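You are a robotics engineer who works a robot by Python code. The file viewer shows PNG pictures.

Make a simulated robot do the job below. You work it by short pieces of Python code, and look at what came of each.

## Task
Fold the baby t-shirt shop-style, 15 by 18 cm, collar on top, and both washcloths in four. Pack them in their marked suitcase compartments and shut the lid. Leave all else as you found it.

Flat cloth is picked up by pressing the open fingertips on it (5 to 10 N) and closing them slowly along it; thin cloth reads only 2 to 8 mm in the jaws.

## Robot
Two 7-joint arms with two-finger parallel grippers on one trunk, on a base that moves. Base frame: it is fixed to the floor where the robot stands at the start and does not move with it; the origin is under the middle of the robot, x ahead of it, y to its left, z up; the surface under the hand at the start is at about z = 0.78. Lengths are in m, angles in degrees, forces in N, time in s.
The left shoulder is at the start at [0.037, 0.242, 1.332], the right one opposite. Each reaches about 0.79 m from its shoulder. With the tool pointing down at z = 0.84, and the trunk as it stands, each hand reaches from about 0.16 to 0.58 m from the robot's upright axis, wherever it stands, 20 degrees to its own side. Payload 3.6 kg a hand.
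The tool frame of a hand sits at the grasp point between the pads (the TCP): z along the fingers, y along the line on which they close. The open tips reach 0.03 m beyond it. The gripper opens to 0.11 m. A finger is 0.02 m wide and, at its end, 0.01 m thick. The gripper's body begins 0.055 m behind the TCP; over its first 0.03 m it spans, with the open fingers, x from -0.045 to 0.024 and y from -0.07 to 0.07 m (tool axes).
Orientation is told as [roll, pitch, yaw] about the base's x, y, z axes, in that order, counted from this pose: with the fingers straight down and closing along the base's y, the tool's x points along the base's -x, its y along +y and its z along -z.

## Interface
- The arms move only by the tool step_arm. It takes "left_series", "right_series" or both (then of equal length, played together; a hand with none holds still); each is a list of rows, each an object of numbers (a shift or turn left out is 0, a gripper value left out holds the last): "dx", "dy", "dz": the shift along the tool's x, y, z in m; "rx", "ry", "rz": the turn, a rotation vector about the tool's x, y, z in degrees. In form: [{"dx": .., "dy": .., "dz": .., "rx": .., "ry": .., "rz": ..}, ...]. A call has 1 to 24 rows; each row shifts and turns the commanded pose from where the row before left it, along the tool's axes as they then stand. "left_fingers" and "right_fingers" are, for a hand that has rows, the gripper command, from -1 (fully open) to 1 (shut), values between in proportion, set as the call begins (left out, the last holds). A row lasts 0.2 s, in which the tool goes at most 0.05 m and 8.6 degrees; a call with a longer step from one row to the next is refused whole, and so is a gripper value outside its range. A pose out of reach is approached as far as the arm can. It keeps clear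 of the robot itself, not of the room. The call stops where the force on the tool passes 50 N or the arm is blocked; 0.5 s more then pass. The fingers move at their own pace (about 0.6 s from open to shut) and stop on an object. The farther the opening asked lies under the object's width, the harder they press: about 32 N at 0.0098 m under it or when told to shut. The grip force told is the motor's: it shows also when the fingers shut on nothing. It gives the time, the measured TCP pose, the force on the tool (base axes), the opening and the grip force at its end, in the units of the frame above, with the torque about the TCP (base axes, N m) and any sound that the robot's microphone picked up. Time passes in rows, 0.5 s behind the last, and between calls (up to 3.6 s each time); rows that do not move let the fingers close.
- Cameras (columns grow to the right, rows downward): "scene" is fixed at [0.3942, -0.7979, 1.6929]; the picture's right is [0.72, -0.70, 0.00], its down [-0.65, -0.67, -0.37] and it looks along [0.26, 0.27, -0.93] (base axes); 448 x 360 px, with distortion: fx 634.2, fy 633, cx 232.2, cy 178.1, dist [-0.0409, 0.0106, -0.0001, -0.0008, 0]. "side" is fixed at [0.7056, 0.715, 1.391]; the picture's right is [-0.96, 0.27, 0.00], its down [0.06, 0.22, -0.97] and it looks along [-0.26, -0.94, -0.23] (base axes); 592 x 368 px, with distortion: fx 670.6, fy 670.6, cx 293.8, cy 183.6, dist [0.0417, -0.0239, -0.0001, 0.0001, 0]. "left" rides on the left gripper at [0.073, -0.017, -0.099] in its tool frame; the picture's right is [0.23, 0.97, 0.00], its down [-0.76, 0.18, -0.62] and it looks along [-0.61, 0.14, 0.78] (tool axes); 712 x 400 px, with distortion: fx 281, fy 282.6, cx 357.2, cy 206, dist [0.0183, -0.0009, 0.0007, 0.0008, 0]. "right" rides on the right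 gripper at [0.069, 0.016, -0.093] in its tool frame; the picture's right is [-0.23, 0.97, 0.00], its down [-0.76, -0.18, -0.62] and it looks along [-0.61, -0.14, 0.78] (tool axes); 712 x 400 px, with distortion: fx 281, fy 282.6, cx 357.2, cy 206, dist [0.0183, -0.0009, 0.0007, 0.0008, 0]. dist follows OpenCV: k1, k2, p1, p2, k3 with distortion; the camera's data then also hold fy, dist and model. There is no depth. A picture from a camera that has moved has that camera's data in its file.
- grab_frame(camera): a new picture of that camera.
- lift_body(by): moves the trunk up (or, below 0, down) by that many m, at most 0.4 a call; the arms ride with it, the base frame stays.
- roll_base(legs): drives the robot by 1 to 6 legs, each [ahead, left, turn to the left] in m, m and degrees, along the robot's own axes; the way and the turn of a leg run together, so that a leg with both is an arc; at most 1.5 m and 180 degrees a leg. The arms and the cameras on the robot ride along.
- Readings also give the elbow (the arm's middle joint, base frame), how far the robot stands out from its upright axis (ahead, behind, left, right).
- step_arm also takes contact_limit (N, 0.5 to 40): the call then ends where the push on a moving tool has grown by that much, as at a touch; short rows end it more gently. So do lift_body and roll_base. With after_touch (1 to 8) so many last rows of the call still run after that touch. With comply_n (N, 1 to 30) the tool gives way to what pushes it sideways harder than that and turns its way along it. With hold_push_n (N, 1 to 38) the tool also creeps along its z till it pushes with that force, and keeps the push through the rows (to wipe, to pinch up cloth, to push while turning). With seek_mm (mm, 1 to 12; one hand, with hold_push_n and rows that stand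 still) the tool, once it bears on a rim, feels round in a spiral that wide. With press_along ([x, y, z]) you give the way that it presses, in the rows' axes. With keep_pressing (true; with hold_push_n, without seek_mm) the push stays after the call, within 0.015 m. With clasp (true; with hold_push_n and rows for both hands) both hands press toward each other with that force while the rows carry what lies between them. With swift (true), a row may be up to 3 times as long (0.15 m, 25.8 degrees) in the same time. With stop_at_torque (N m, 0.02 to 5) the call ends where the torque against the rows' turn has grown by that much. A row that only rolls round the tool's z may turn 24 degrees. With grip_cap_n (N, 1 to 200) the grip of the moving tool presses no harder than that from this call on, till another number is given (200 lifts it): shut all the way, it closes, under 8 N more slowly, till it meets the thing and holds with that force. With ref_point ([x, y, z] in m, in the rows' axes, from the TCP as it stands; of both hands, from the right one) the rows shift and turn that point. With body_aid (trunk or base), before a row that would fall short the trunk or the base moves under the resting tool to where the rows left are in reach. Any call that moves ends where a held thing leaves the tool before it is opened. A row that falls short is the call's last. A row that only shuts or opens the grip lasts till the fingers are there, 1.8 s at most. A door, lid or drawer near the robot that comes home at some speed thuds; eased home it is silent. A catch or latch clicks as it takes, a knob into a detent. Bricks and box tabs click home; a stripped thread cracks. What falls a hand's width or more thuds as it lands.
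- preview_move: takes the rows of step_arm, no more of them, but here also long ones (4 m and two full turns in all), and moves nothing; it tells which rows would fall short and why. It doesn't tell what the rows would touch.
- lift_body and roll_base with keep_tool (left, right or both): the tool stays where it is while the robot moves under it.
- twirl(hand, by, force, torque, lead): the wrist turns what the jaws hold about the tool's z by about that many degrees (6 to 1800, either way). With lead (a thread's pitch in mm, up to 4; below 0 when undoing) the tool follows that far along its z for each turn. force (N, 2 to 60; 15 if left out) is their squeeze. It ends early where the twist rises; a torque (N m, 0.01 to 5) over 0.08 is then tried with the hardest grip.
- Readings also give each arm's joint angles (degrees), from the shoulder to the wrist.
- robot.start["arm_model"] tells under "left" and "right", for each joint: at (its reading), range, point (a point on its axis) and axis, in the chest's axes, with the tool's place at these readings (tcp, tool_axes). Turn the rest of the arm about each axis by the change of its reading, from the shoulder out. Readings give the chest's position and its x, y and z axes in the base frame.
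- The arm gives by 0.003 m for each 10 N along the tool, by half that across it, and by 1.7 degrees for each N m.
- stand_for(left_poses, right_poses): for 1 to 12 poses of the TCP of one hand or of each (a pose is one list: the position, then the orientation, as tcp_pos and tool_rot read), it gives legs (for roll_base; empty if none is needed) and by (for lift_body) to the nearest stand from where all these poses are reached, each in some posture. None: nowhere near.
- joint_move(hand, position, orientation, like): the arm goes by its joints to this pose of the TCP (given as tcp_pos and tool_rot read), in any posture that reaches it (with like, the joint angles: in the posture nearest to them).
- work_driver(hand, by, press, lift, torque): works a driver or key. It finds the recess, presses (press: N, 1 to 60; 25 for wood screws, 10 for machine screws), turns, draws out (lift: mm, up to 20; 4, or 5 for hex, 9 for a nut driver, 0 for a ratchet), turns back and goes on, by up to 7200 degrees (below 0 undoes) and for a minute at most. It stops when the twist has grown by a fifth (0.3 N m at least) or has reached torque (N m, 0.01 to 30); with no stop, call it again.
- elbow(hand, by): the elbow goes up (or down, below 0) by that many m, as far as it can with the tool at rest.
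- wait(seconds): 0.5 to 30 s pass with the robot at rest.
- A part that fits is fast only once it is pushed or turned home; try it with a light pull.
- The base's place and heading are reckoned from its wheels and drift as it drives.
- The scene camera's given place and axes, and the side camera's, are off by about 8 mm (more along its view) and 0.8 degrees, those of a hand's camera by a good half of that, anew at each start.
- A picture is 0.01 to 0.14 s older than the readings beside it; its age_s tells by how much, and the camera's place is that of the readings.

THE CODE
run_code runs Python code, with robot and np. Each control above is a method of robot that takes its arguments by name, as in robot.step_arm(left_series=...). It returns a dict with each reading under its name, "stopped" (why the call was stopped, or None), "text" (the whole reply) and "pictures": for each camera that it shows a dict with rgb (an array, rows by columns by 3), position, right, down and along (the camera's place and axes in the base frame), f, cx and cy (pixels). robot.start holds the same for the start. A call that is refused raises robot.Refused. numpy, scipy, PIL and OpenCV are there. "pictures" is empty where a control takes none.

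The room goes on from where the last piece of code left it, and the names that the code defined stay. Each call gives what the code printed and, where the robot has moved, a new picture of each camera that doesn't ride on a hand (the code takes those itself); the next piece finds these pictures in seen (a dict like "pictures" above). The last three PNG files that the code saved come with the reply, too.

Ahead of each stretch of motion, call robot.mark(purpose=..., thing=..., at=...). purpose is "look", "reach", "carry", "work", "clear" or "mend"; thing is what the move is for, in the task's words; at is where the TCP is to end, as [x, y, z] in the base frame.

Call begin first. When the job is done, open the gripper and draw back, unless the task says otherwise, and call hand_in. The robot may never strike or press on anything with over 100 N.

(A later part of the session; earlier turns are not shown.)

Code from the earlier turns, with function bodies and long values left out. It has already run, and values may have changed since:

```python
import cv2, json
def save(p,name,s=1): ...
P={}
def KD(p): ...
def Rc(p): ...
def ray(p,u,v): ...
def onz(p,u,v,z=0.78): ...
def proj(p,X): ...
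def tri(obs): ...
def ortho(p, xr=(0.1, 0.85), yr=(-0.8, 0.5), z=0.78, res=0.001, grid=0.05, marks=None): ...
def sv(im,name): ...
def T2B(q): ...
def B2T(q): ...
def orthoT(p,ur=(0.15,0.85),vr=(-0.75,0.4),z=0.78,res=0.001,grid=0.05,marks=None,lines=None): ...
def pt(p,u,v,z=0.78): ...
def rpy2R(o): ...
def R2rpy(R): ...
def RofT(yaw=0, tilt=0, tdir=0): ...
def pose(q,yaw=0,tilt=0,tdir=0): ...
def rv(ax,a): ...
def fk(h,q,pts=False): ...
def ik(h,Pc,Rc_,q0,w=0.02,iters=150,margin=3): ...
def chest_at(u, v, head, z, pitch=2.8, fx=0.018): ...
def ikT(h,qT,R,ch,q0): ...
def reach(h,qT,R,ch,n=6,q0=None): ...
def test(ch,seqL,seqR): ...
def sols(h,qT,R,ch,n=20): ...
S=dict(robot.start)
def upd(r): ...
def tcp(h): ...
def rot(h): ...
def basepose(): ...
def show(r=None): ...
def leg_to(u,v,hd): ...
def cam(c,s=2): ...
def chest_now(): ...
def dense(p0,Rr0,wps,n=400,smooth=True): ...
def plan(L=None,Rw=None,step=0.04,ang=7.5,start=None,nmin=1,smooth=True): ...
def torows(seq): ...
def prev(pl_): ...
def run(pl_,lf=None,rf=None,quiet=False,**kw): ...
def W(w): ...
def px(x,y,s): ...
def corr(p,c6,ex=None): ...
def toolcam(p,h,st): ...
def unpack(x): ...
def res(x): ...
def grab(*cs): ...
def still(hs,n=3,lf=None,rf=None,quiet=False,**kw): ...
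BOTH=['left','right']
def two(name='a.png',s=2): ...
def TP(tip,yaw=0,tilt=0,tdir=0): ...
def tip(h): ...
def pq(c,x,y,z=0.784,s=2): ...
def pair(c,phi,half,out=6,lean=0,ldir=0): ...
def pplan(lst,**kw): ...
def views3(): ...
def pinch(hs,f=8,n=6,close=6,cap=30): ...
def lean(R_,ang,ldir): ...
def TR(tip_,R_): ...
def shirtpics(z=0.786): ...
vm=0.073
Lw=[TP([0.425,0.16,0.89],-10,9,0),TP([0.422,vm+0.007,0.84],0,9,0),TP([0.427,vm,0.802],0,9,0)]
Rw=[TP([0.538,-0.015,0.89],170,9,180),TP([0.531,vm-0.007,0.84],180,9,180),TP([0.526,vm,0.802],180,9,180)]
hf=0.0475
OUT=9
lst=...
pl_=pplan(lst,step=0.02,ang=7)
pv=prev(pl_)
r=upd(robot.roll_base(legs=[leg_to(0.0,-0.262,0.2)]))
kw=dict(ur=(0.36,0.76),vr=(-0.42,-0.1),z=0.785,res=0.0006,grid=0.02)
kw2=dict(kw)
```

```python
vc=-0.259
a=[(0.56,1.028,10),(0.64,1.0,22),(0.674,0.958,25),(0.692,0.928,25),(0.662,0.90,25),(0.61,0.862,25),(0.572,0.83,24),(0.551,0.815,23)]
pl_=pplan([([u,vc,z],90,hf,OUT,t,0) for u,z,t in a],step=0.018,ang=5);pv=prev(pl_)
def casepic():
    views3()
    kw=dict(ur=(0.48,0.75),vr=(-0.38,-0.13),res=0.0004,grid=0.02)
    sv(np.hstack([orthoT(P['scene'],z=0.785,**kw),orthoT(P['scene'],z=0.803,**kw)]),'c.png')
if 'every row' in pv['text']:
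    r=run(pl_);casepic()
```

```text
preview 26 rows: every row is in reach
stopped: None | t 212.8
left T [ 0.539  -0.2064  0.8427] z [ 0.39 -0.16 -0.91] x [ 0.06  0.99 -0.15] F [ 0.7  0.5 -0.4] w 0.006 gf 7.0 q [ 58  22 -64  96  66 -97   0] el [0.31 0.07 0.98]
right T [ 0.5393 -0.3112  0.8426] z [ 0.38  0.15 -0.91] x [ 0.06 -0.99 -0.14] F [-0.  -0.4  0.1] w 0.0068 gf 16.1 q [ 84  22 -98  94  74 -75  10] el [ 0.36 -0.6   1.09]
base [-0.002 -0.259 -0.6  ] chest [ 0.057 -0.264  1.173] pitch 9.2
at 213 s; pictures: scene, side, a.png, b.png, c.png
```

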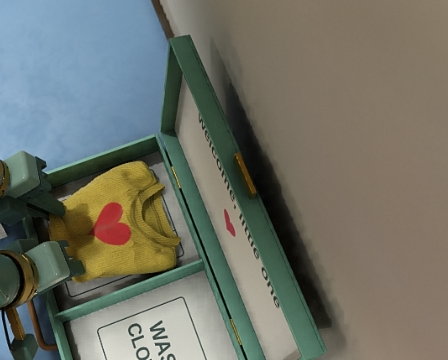

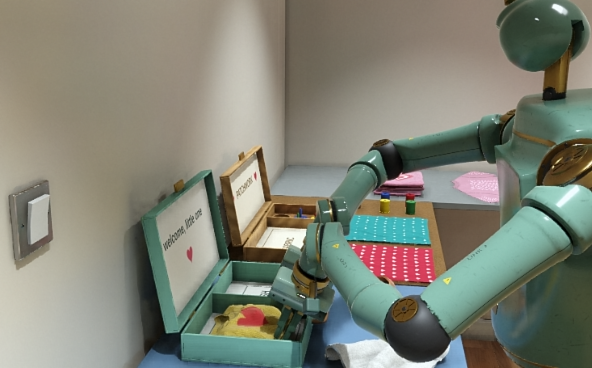

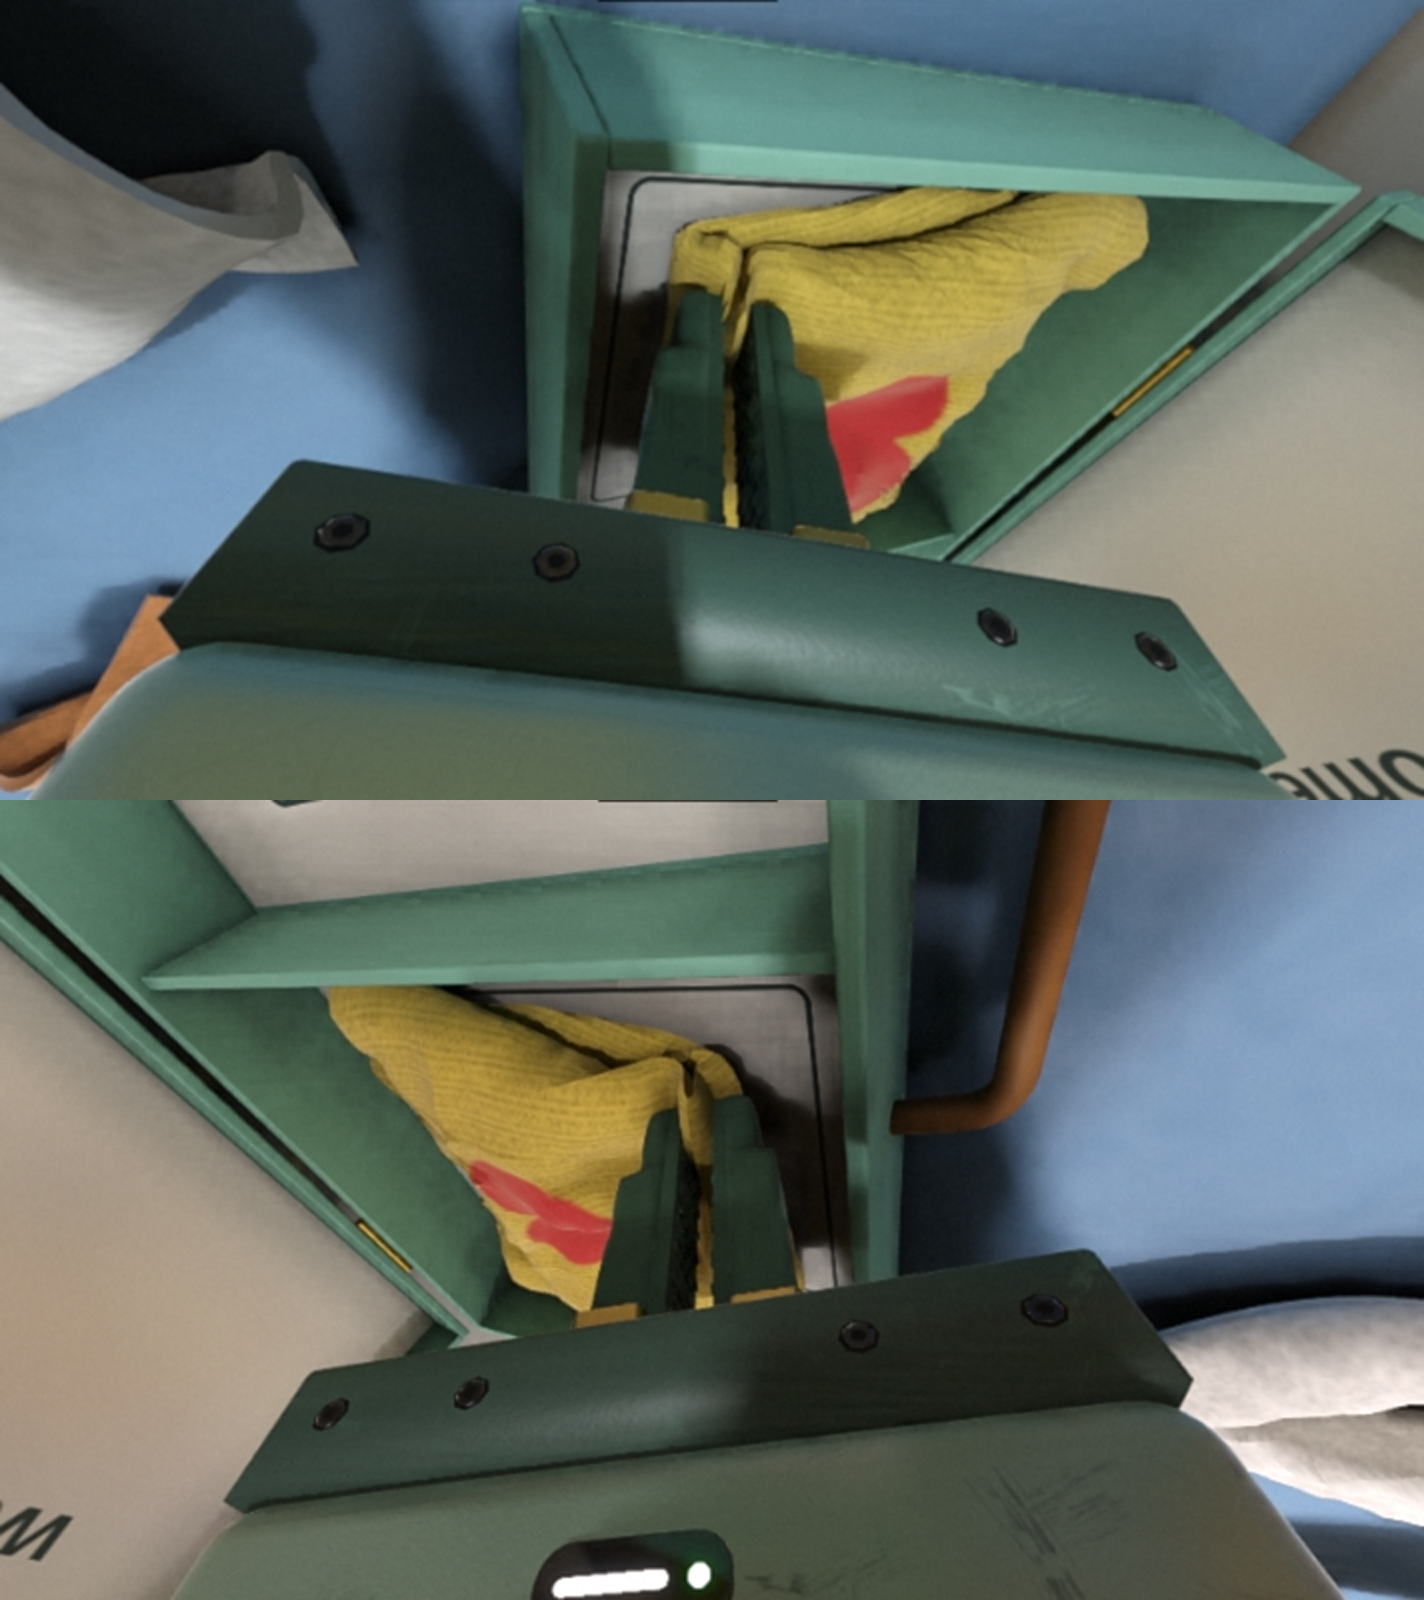

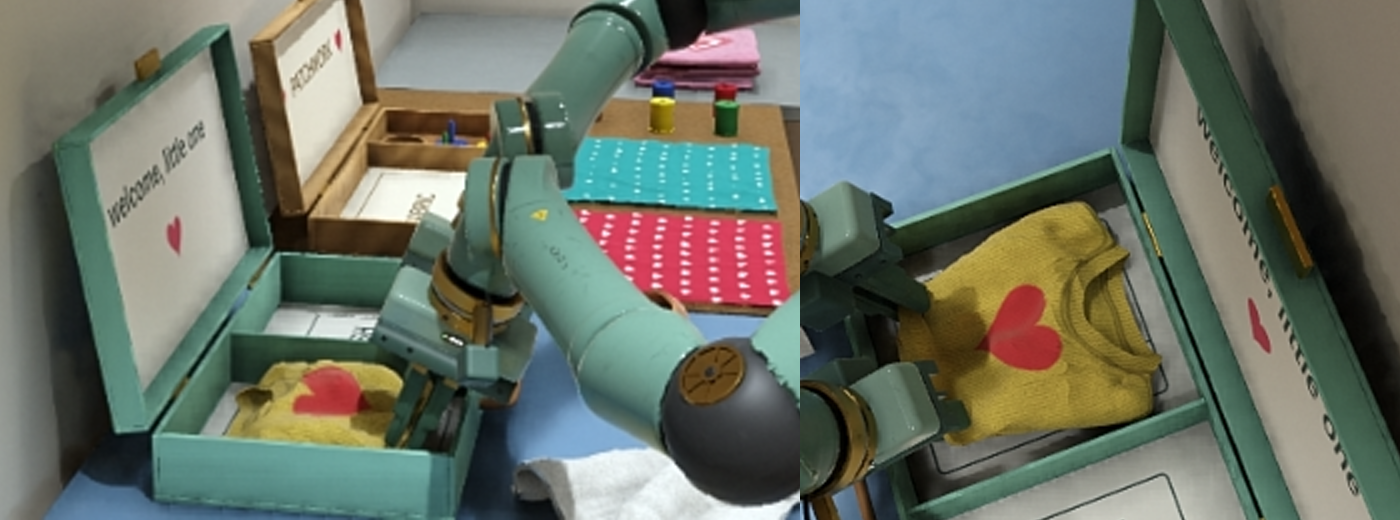

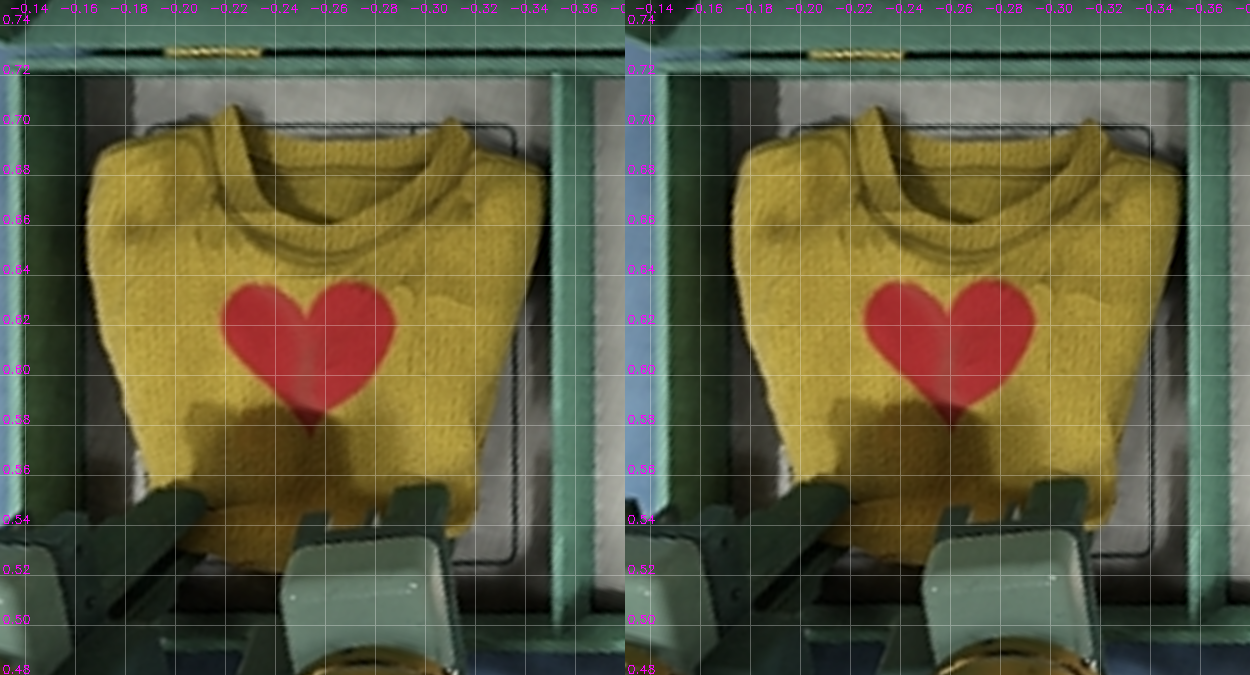

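```python
a=[(0.546,0.828,18,hf,OUT),(0.538,0.86,10,hf,OUT),(0.52,0.92,3,0.06,6)]
q=[pair([u,vc,z],90,h_,o,t,0) for u,z,t,h_,o in a]
Lw=[x[0] for x in q]+[TP([0.40,-0.11,0.98],-90)];Rw=[x[1] for x in q]+[TP([0.40,-0.40,0.98],90)]
pl_=plan(Lw,Rw,step=0.03,ang=6);pv=prev(pl_)
if 'every row' in pv['text']:
    robot.mark(purpose='clear',thing='baby t-shirt',at=list(T2B([0.40,-0.11,1.01])))
    r=still(BOTH,1,lf=W(0.024),rf=W(0.024),quiet=True)
    r=run(pl_);grab('left','right','scene','side')
    sv(np.vstack([cam('left'),cam('right')]),'a.png')
    kw=dict(ur=(0.48,0.75),vr=(-0.38,-0.13),res=0.0006,grid=0.02,z=0.805)
    sv(np.hstack([orthoT(P[c],**kw) for c in ['scene','left','right']]),'c.png')
```

```text
preview 10 rows: every row is in reach
stopped: None | t 216.2
left T [ 0.4011 -0.1096  1.0105] z [-0.   -0.01 -1.  ] x [ 0.01  1.   -0.01] F [0.3 0.7 0.1] w 0.024 gf 0.0 q [  90   42  -72  124  137 -129   37] el [0.33 0.16 1.14]
right T [ 0.3983 -0.4004  1.0092] z [ 0.01  0.   -1.  ] x [ 0. -1. -0.] F [ 0.3  0.1 -0.1] w 0.0238 gf 0.1 q [ 114   39 -100  122  130 -100   23] el [ 0.33 -0.68  1.23]
base [-0.002 -0.259 -0.6  ] chest [ 0.058 -0.264  1.172] pitch 9.3
at 216 s; pictures: scene, side, a.png, c.png
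```

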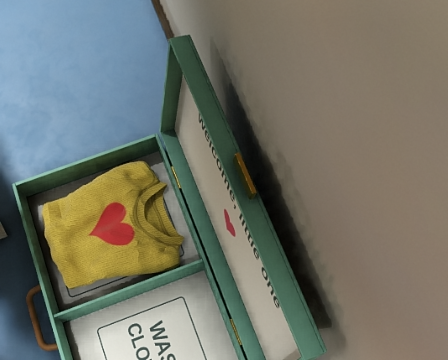

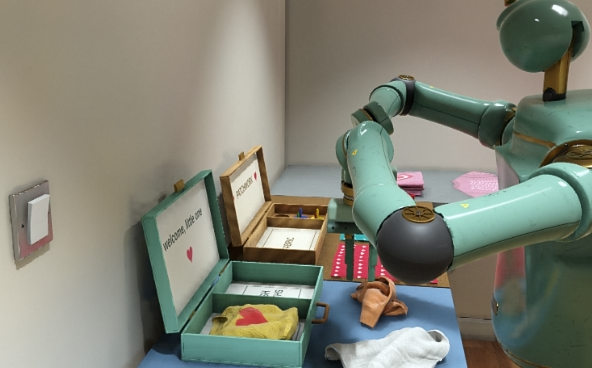

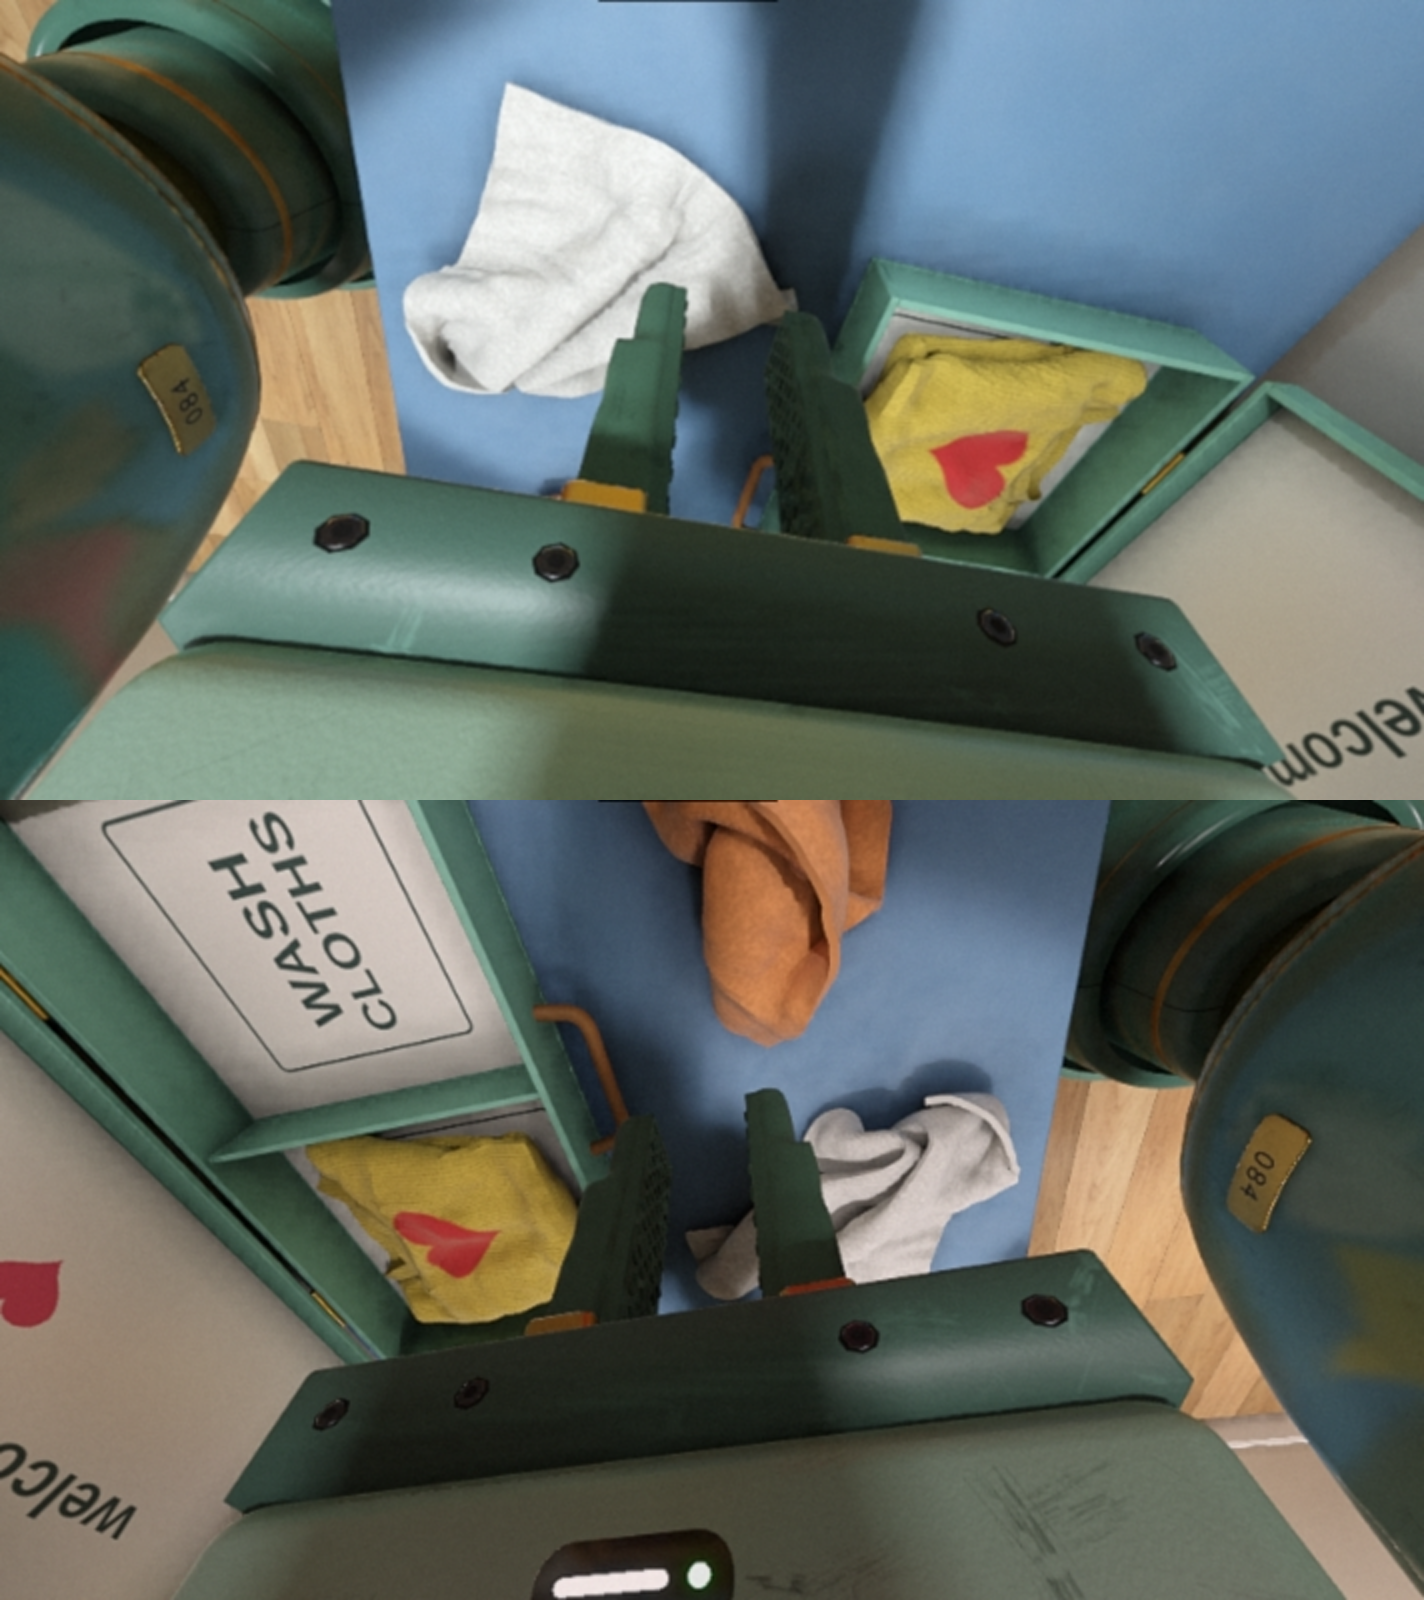

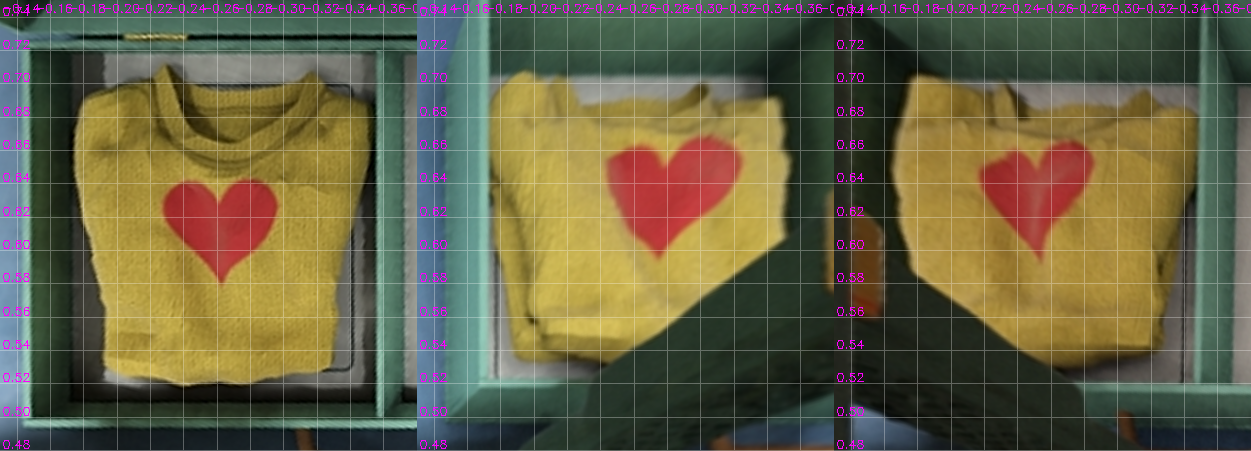

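```python
views3()
sv(orthoT(P['scene'],ur=(0.15,0.8),vr=(-0.65,0.35),z=0.785,res=0.0008),'c.png')
print(tcp('left'),tcp('right'),basepose())
```

```text
[ 0.40113072 -0.10964413  1.0105    ] [ 0.39832791 -0.40035665  1.0092    ] (np.float64(-0.0018581885737868698), np.float64(-0.2586474572371131), np.float64(-0.6000000000000014))
at 216 s; pictures: a.png, b.png, c.png
```

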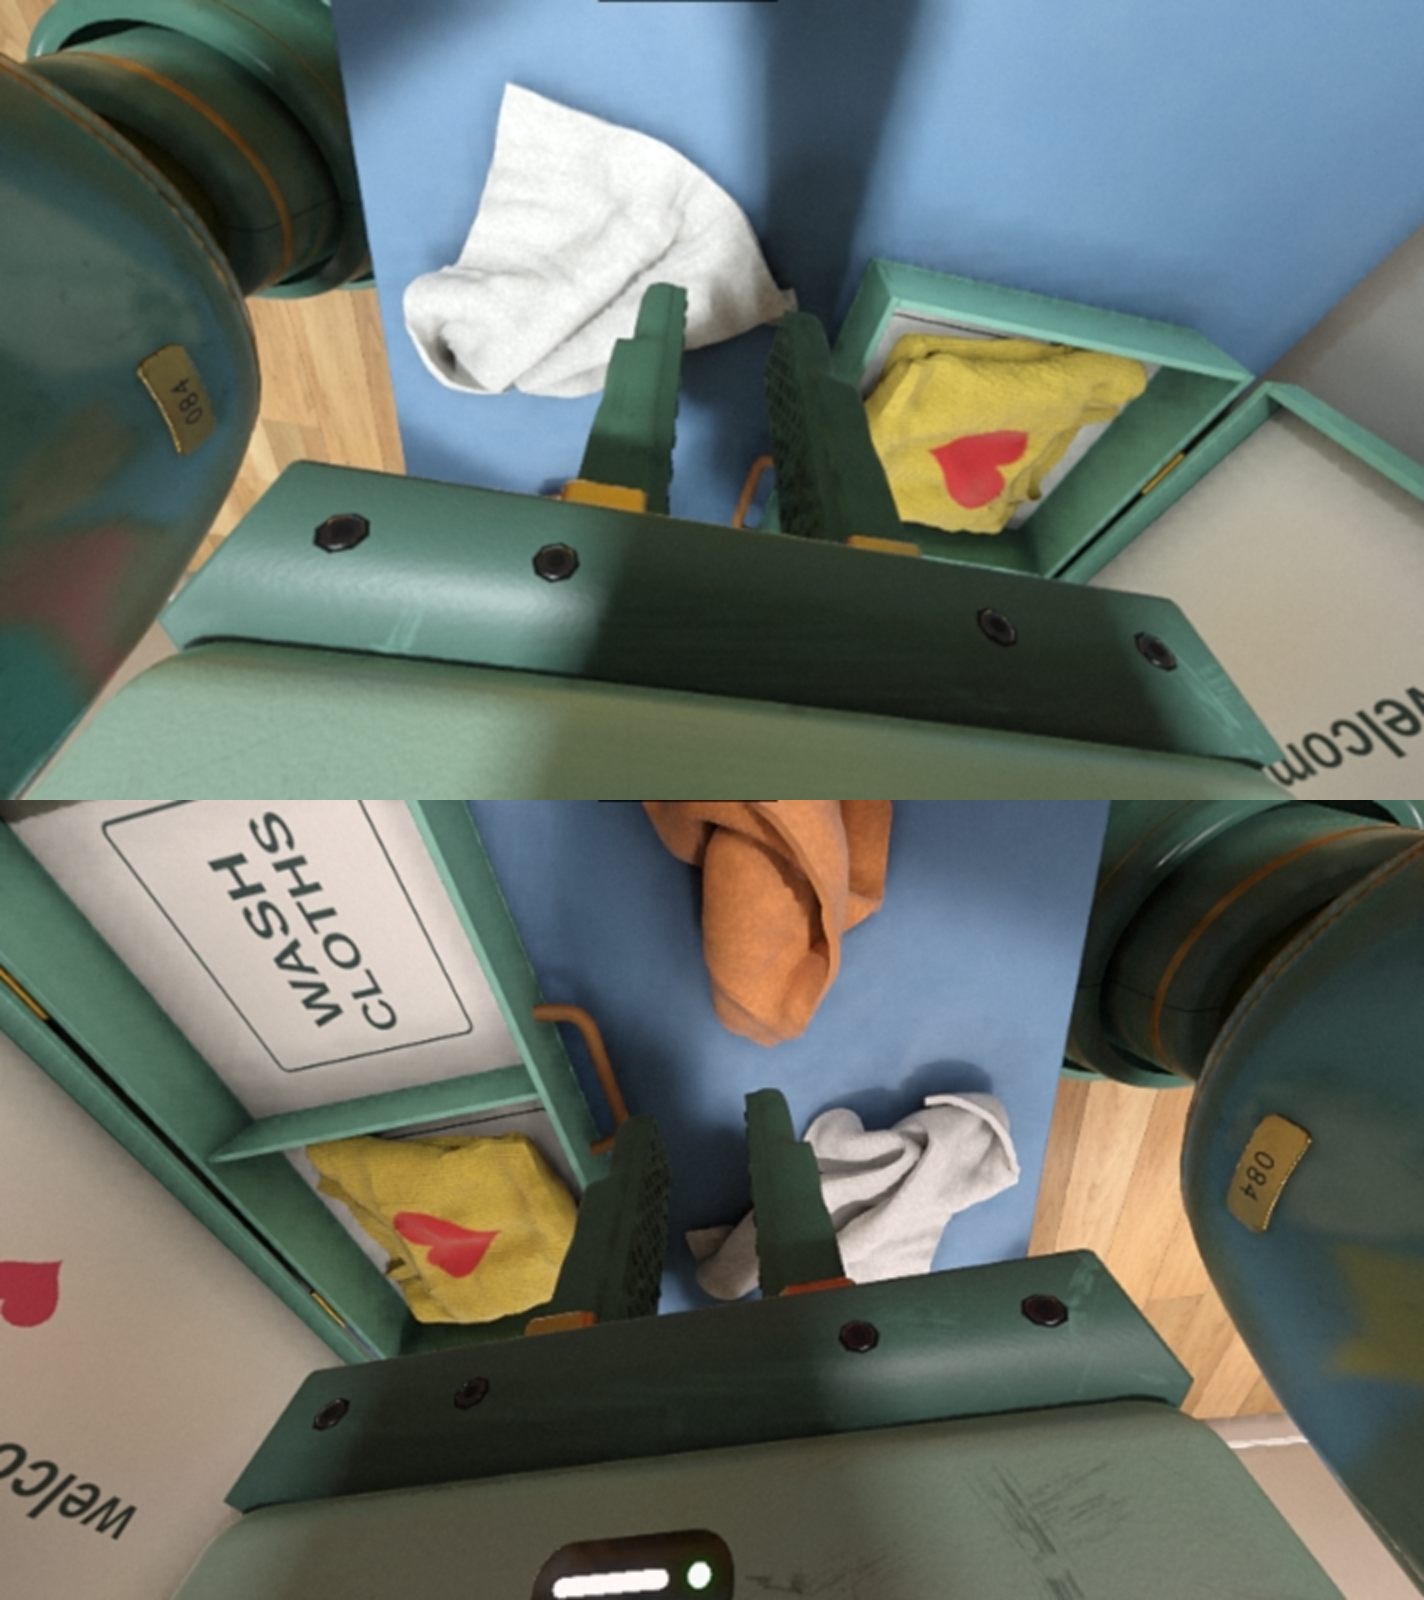

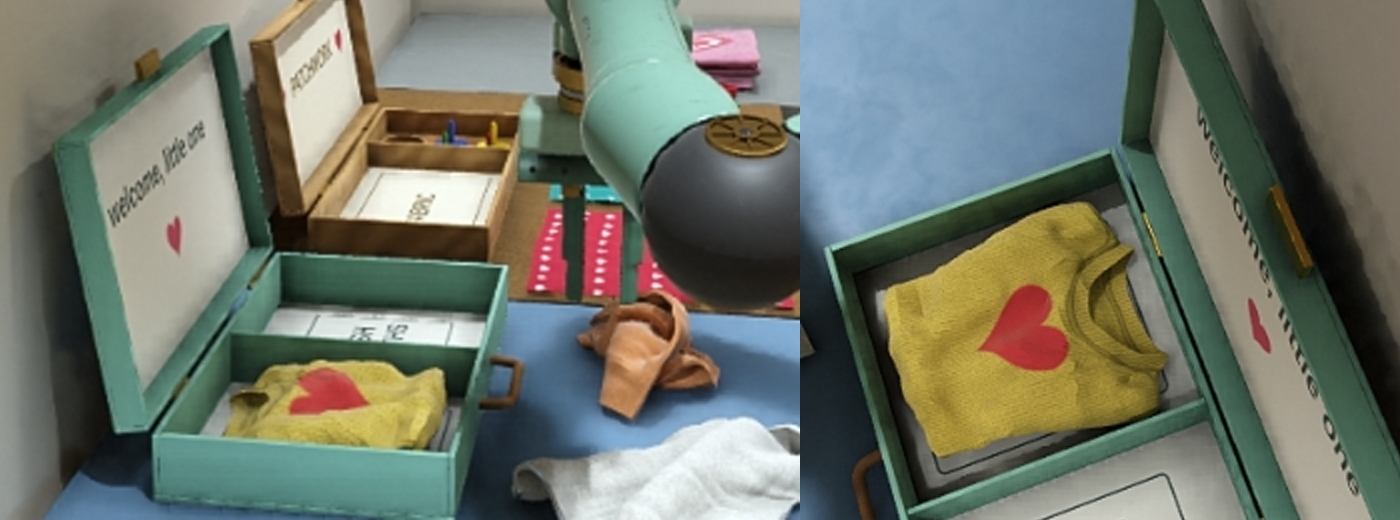

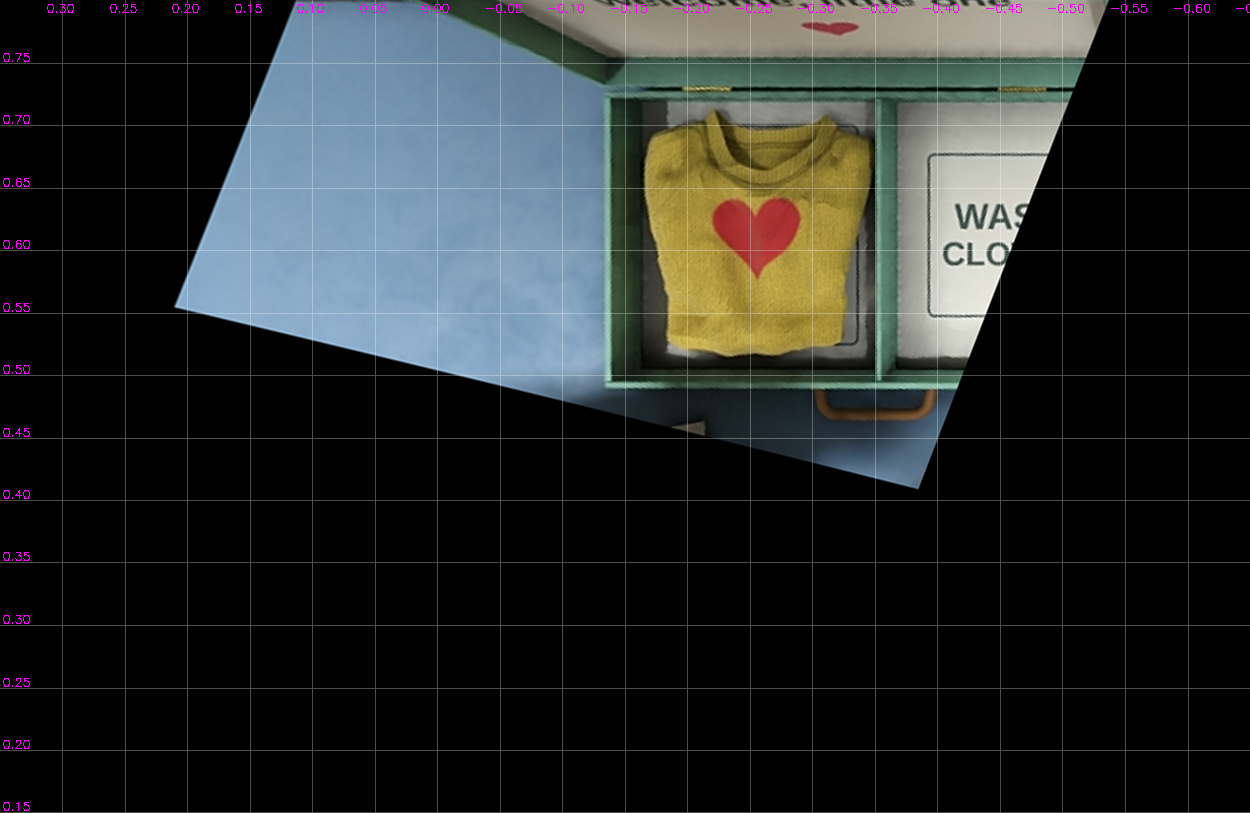

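```python
kw=dict(ur=(0.18,0.52),vr=(-0.34,-0.05),res=0.0004,grid=0.02)
sv(np.hstack([orthoT(P['left'],z=0.785,**kw),orthoT(P['right'],z=0.785,**kw)]),'a.png')
L=cam('left',5);Rr=cam('right',5);Sd=cam('side',6)
sv(np.hstack([L[150:1050,950:2150],np.vstack([Rr[650:1100,1650:2350],Sd[1900:2350,1900:2600][:450] if False else cv2.resize(Sd[1758:2208,1900:2600],(700,450))])]),'b.png')
print(pq('left',507,83),pq('right',688,1230-800),pq('left',795,290))
```

```text
[ 0.29   -0.1107  0.784 ] [ 0.4649 -0.2062  0.784 ] [ 0.4664 -0.1854  0.784 ]
at 216 s; pictures: a.png, b.png
```

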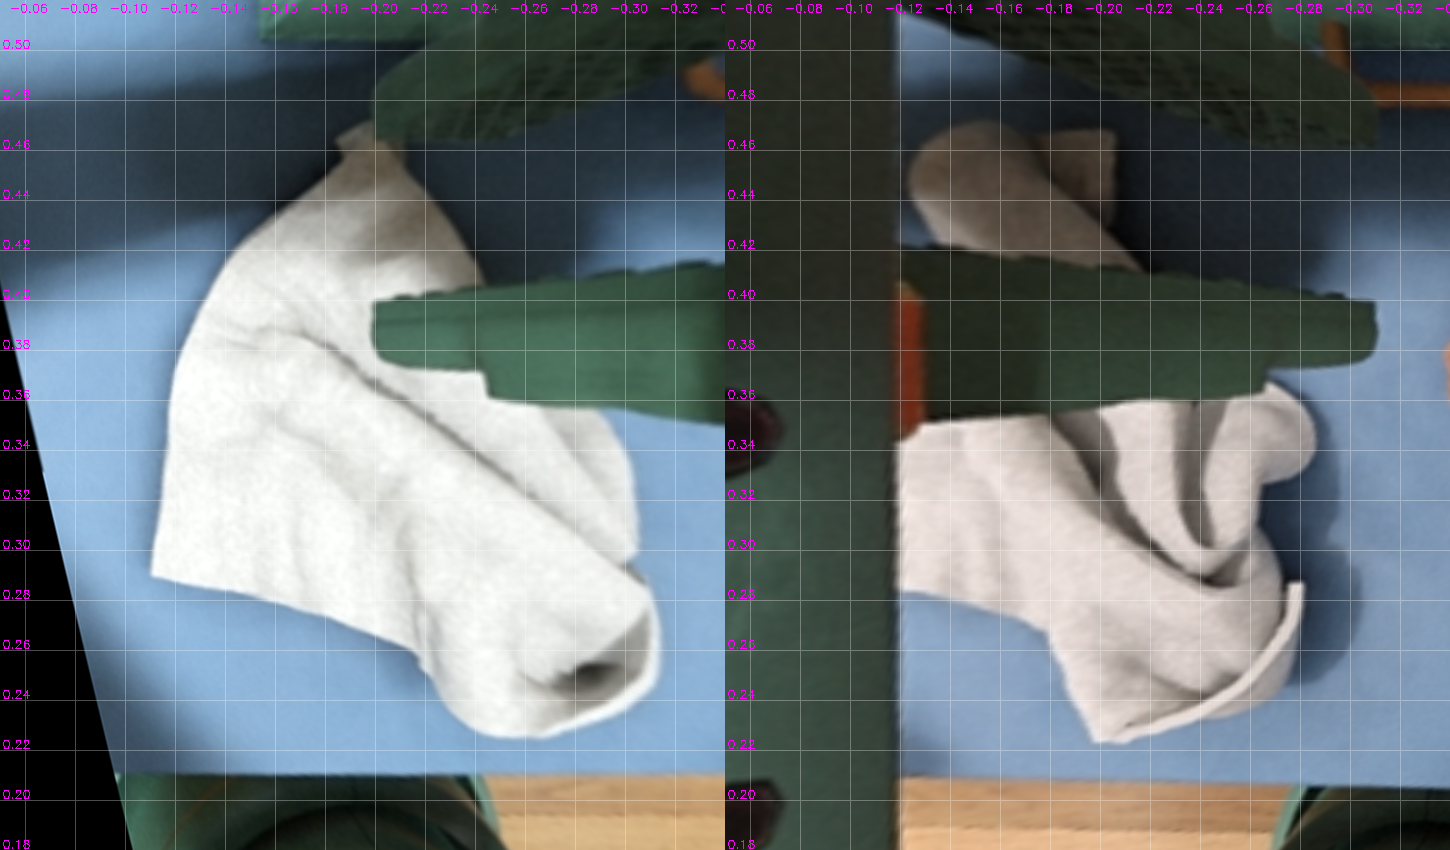

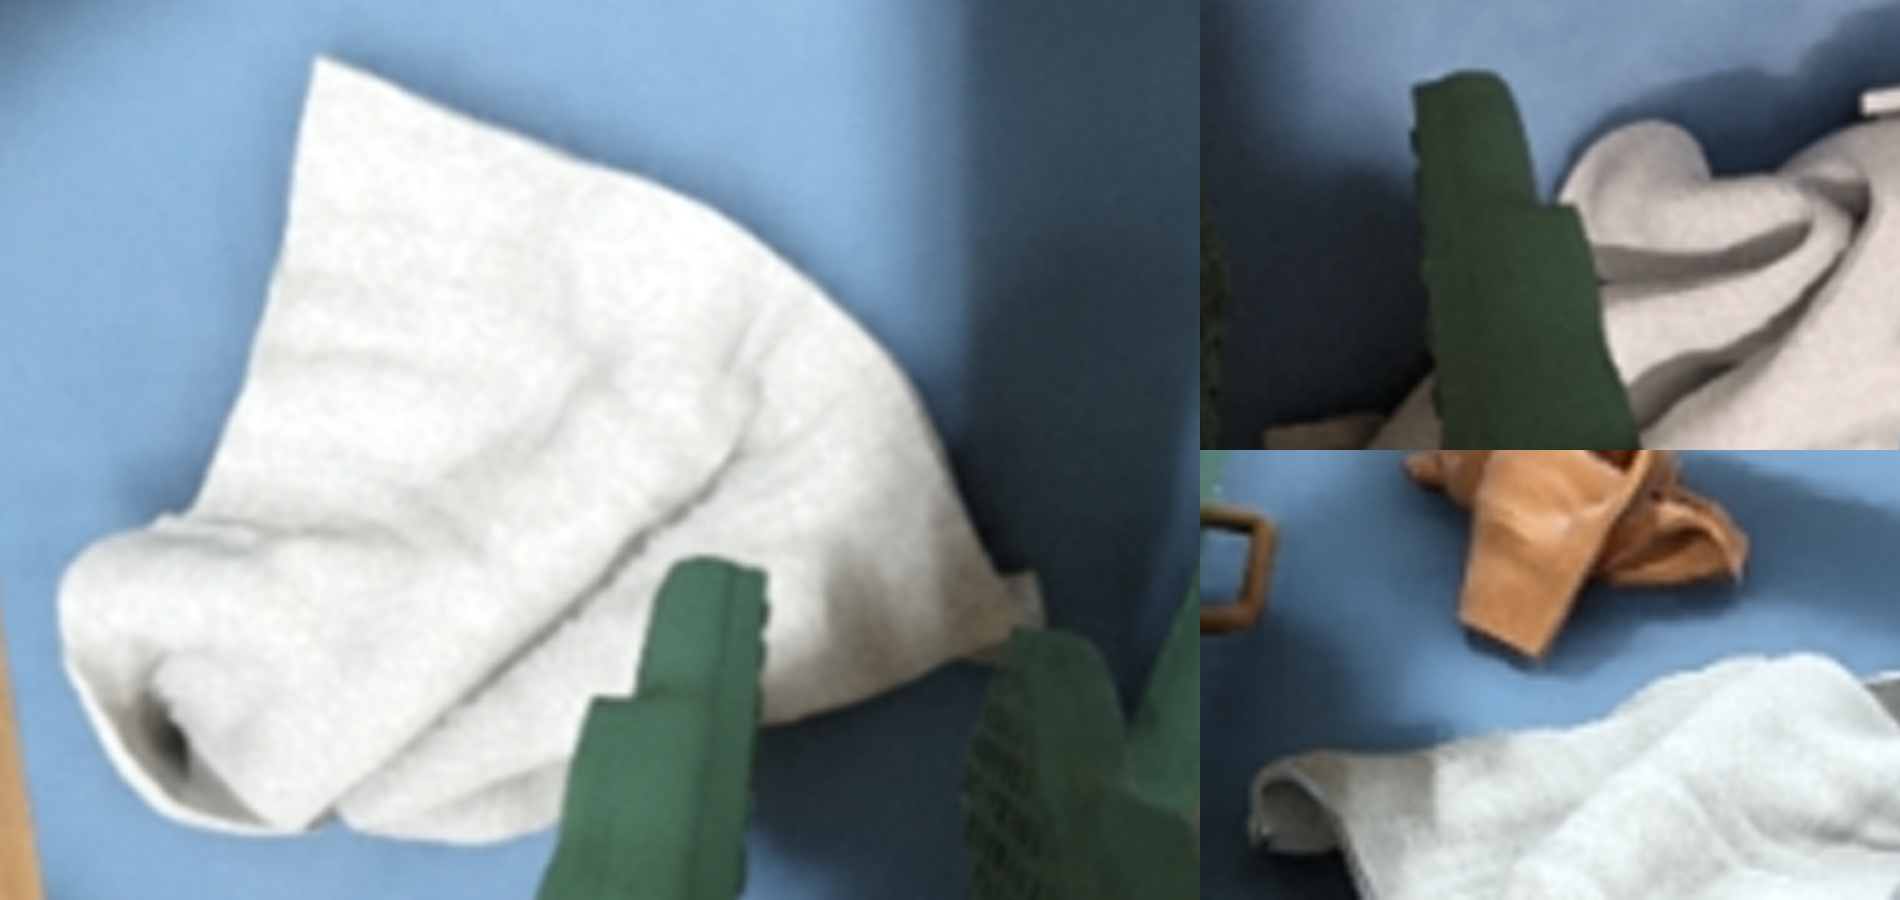

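```python
def chk(h,tp,v0,q0=None):
    p,R_=tp; p=np.array(p)+np.array([0,basepose()[1]-v0,0])
    q,e=ikT(h,p,R_,chest_now(),S[h+'_joint angles'] if q0 is None else q0)
    return np.round(q).astype(int),round(float(e),4)
for v0 in [-0.259,-0.12,-0.08,-0.03]:
    print(v0)
    print(' A',chk('left',TP([0.302,-0.13,0.783],-6),v0))
    print(' A2',chk('left',TP([0.29,-0.04,0.84],-25),v0))
    for y in [110,130,150]: print(' B',y,chk('right',TP([0.44,-0.17,0.783],y),v0))
pv=prev(plan([TP([0.302,-0.13,0.86],-6),TP([0.302,-0.13,0.783],-6)],None))
```

```text
-0.259
 A (array([  65,   41,  -92,  132,   89, -108,  121]), 0.0)
 A2 (array([  67,   62,  -83,  141,  100, -108,   89]), 0.0137)
 B 110 (array([  83,   -7, -101,   71,  104,  -91,   -2]), 0.0)
 B 130 (array([ 81,  -7, -99,  71, 103, -94, -22]), 0.0)
 B 150 (array([ 79,  -7, -96,  71, 101, -96, -41]), 0.0001)
-0.12
 A (array([  72,   13,  -99,  115,   94, -108,  134]), 0.0)
 A2 (array([  78,   30,  -95,  135,  102, -112,  118]), 0.0)
 B 110 (array([  84,   18, -102,   96,  100,  -90,   -3]), 0.0001)
 B 130 (array([ 82,  18, -99,  95,  99, -93, -22]), 0.0)
 B 150 (array([ 80,  19, -96,  95,  99, -95, -42]), 0.0)
-0.08
 A (array([  73,    5,  -99,  108,   96, -107,  134]), 0.0)
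 A2 (array([  80,   21,  -97,  130,  103, -111,  121]), 0.0)
 B 110 (array([  84,   25, -101,  100,   99,  -90,   -5]), 0.0001)
 B 130 (array([ 82,  25, -99, 100,  99, -92, -25]), 0.0)
 B 150 (array([ 80,  25, -96, 100,  98, -95, -45]), 0.0)
-0.03
 A (array([  74,   -4,  -99,   99,   97, -105,  133]), 0.0001)
 A2 (array([  81,   11,  -98,  122,  105, -110,  123]), 0.0)
 B 110 (array([  83,   33, -101,  104,   98,  -89,  -10]), 0.0001)
 B 130 (array([ 81,  34, -98, 104,  98, -91, -29]), 0.0)
 B 150 (array([ 79,  34, -96, 104,  97, -93, -49]), 0.0001)
preview 14 rows: every row is in reach
at 216 s; pictures: scene, side
```

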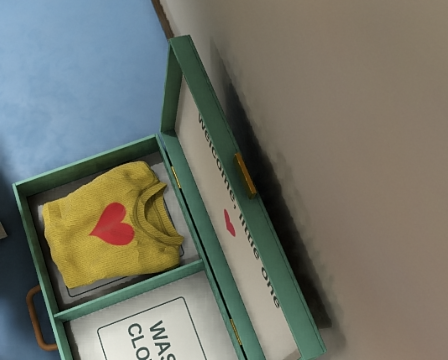

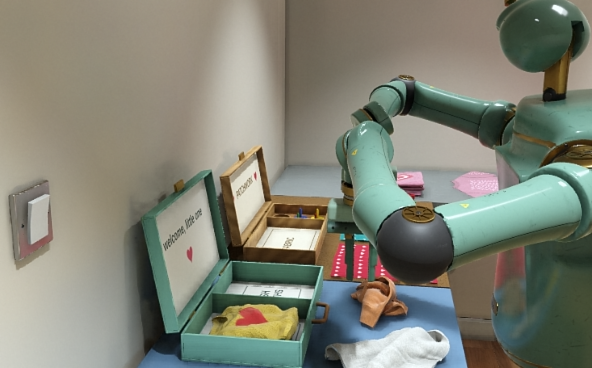

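```python
robot.mark(purpose='reach',thing='grey washcloth',at=list(T2B([0.302,-0.13,0.813])))
r=upd(robot.roll_base(legs=[leg_to(0.0,-0.05,0)])); show(r)
pl=plan([TP([0.302,-0.125,0.845],-6)],[TP([0.445,-0.235,0.93],115)])
pv=prev(pl)
if 'every row' in pv['text']:
    run(pl,lf=W(0.036),rf=W(0.036))
    views3()
```

```text
stopped: None | t 218.4
left T [0.4004 0.0984 1.0103] z [-0.  0. -1.] x [-0.01  1.    0.  ] F [-0.3  0.1 -0.1] w 0.024 gf 0.1 q [  90   42  -73  124  137 -129   38] el [0.33 0.37 1.14]
right T [ 0.4018 -0.1917  1.0095] z [ 0.  0. -1.] x [ 0.01 -1.   -0.  ] F [-0.   0.1 -0.2] w 0.0238 gf 0.1 q [ 114   38 -100  122  130 -100   23] el [ 0.33 -0.47  1.23]
base [-0.001 -0.06   0.   ] chest [ 0.058 -0.059  1.172] pitch 9.3
preview 12 rows: every row is in reach
stopped: None | t 221.5
left T [ 0.3023 -0.1248  0.8749] z [ 0.  0. -1.] x [-0.99  0.1   0.  ] F [ 0.5  0.4 -0.4] w 0.036 gf 0.1 q [  86    0  -99  109  107 -105  138] el [0.38 0.15 1.09]
right T [ 0.445  -0.235   0.9604] z [-0. -0. -1.] x [ 0.42 -0.91 -0.  ] F [ 0.2 -0.2  0. ] w 0.0358 gf 0.0 q [ 102   44  -96  115  122 -103  -12] el [ 0.32 -0.5   1.18]
base [-0.001 -0.06   0.   ] chest [ 0.059 -0.059  1.172] pitch 9.3
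at 221 s; pictures: scene, side, a.png, b.png
```

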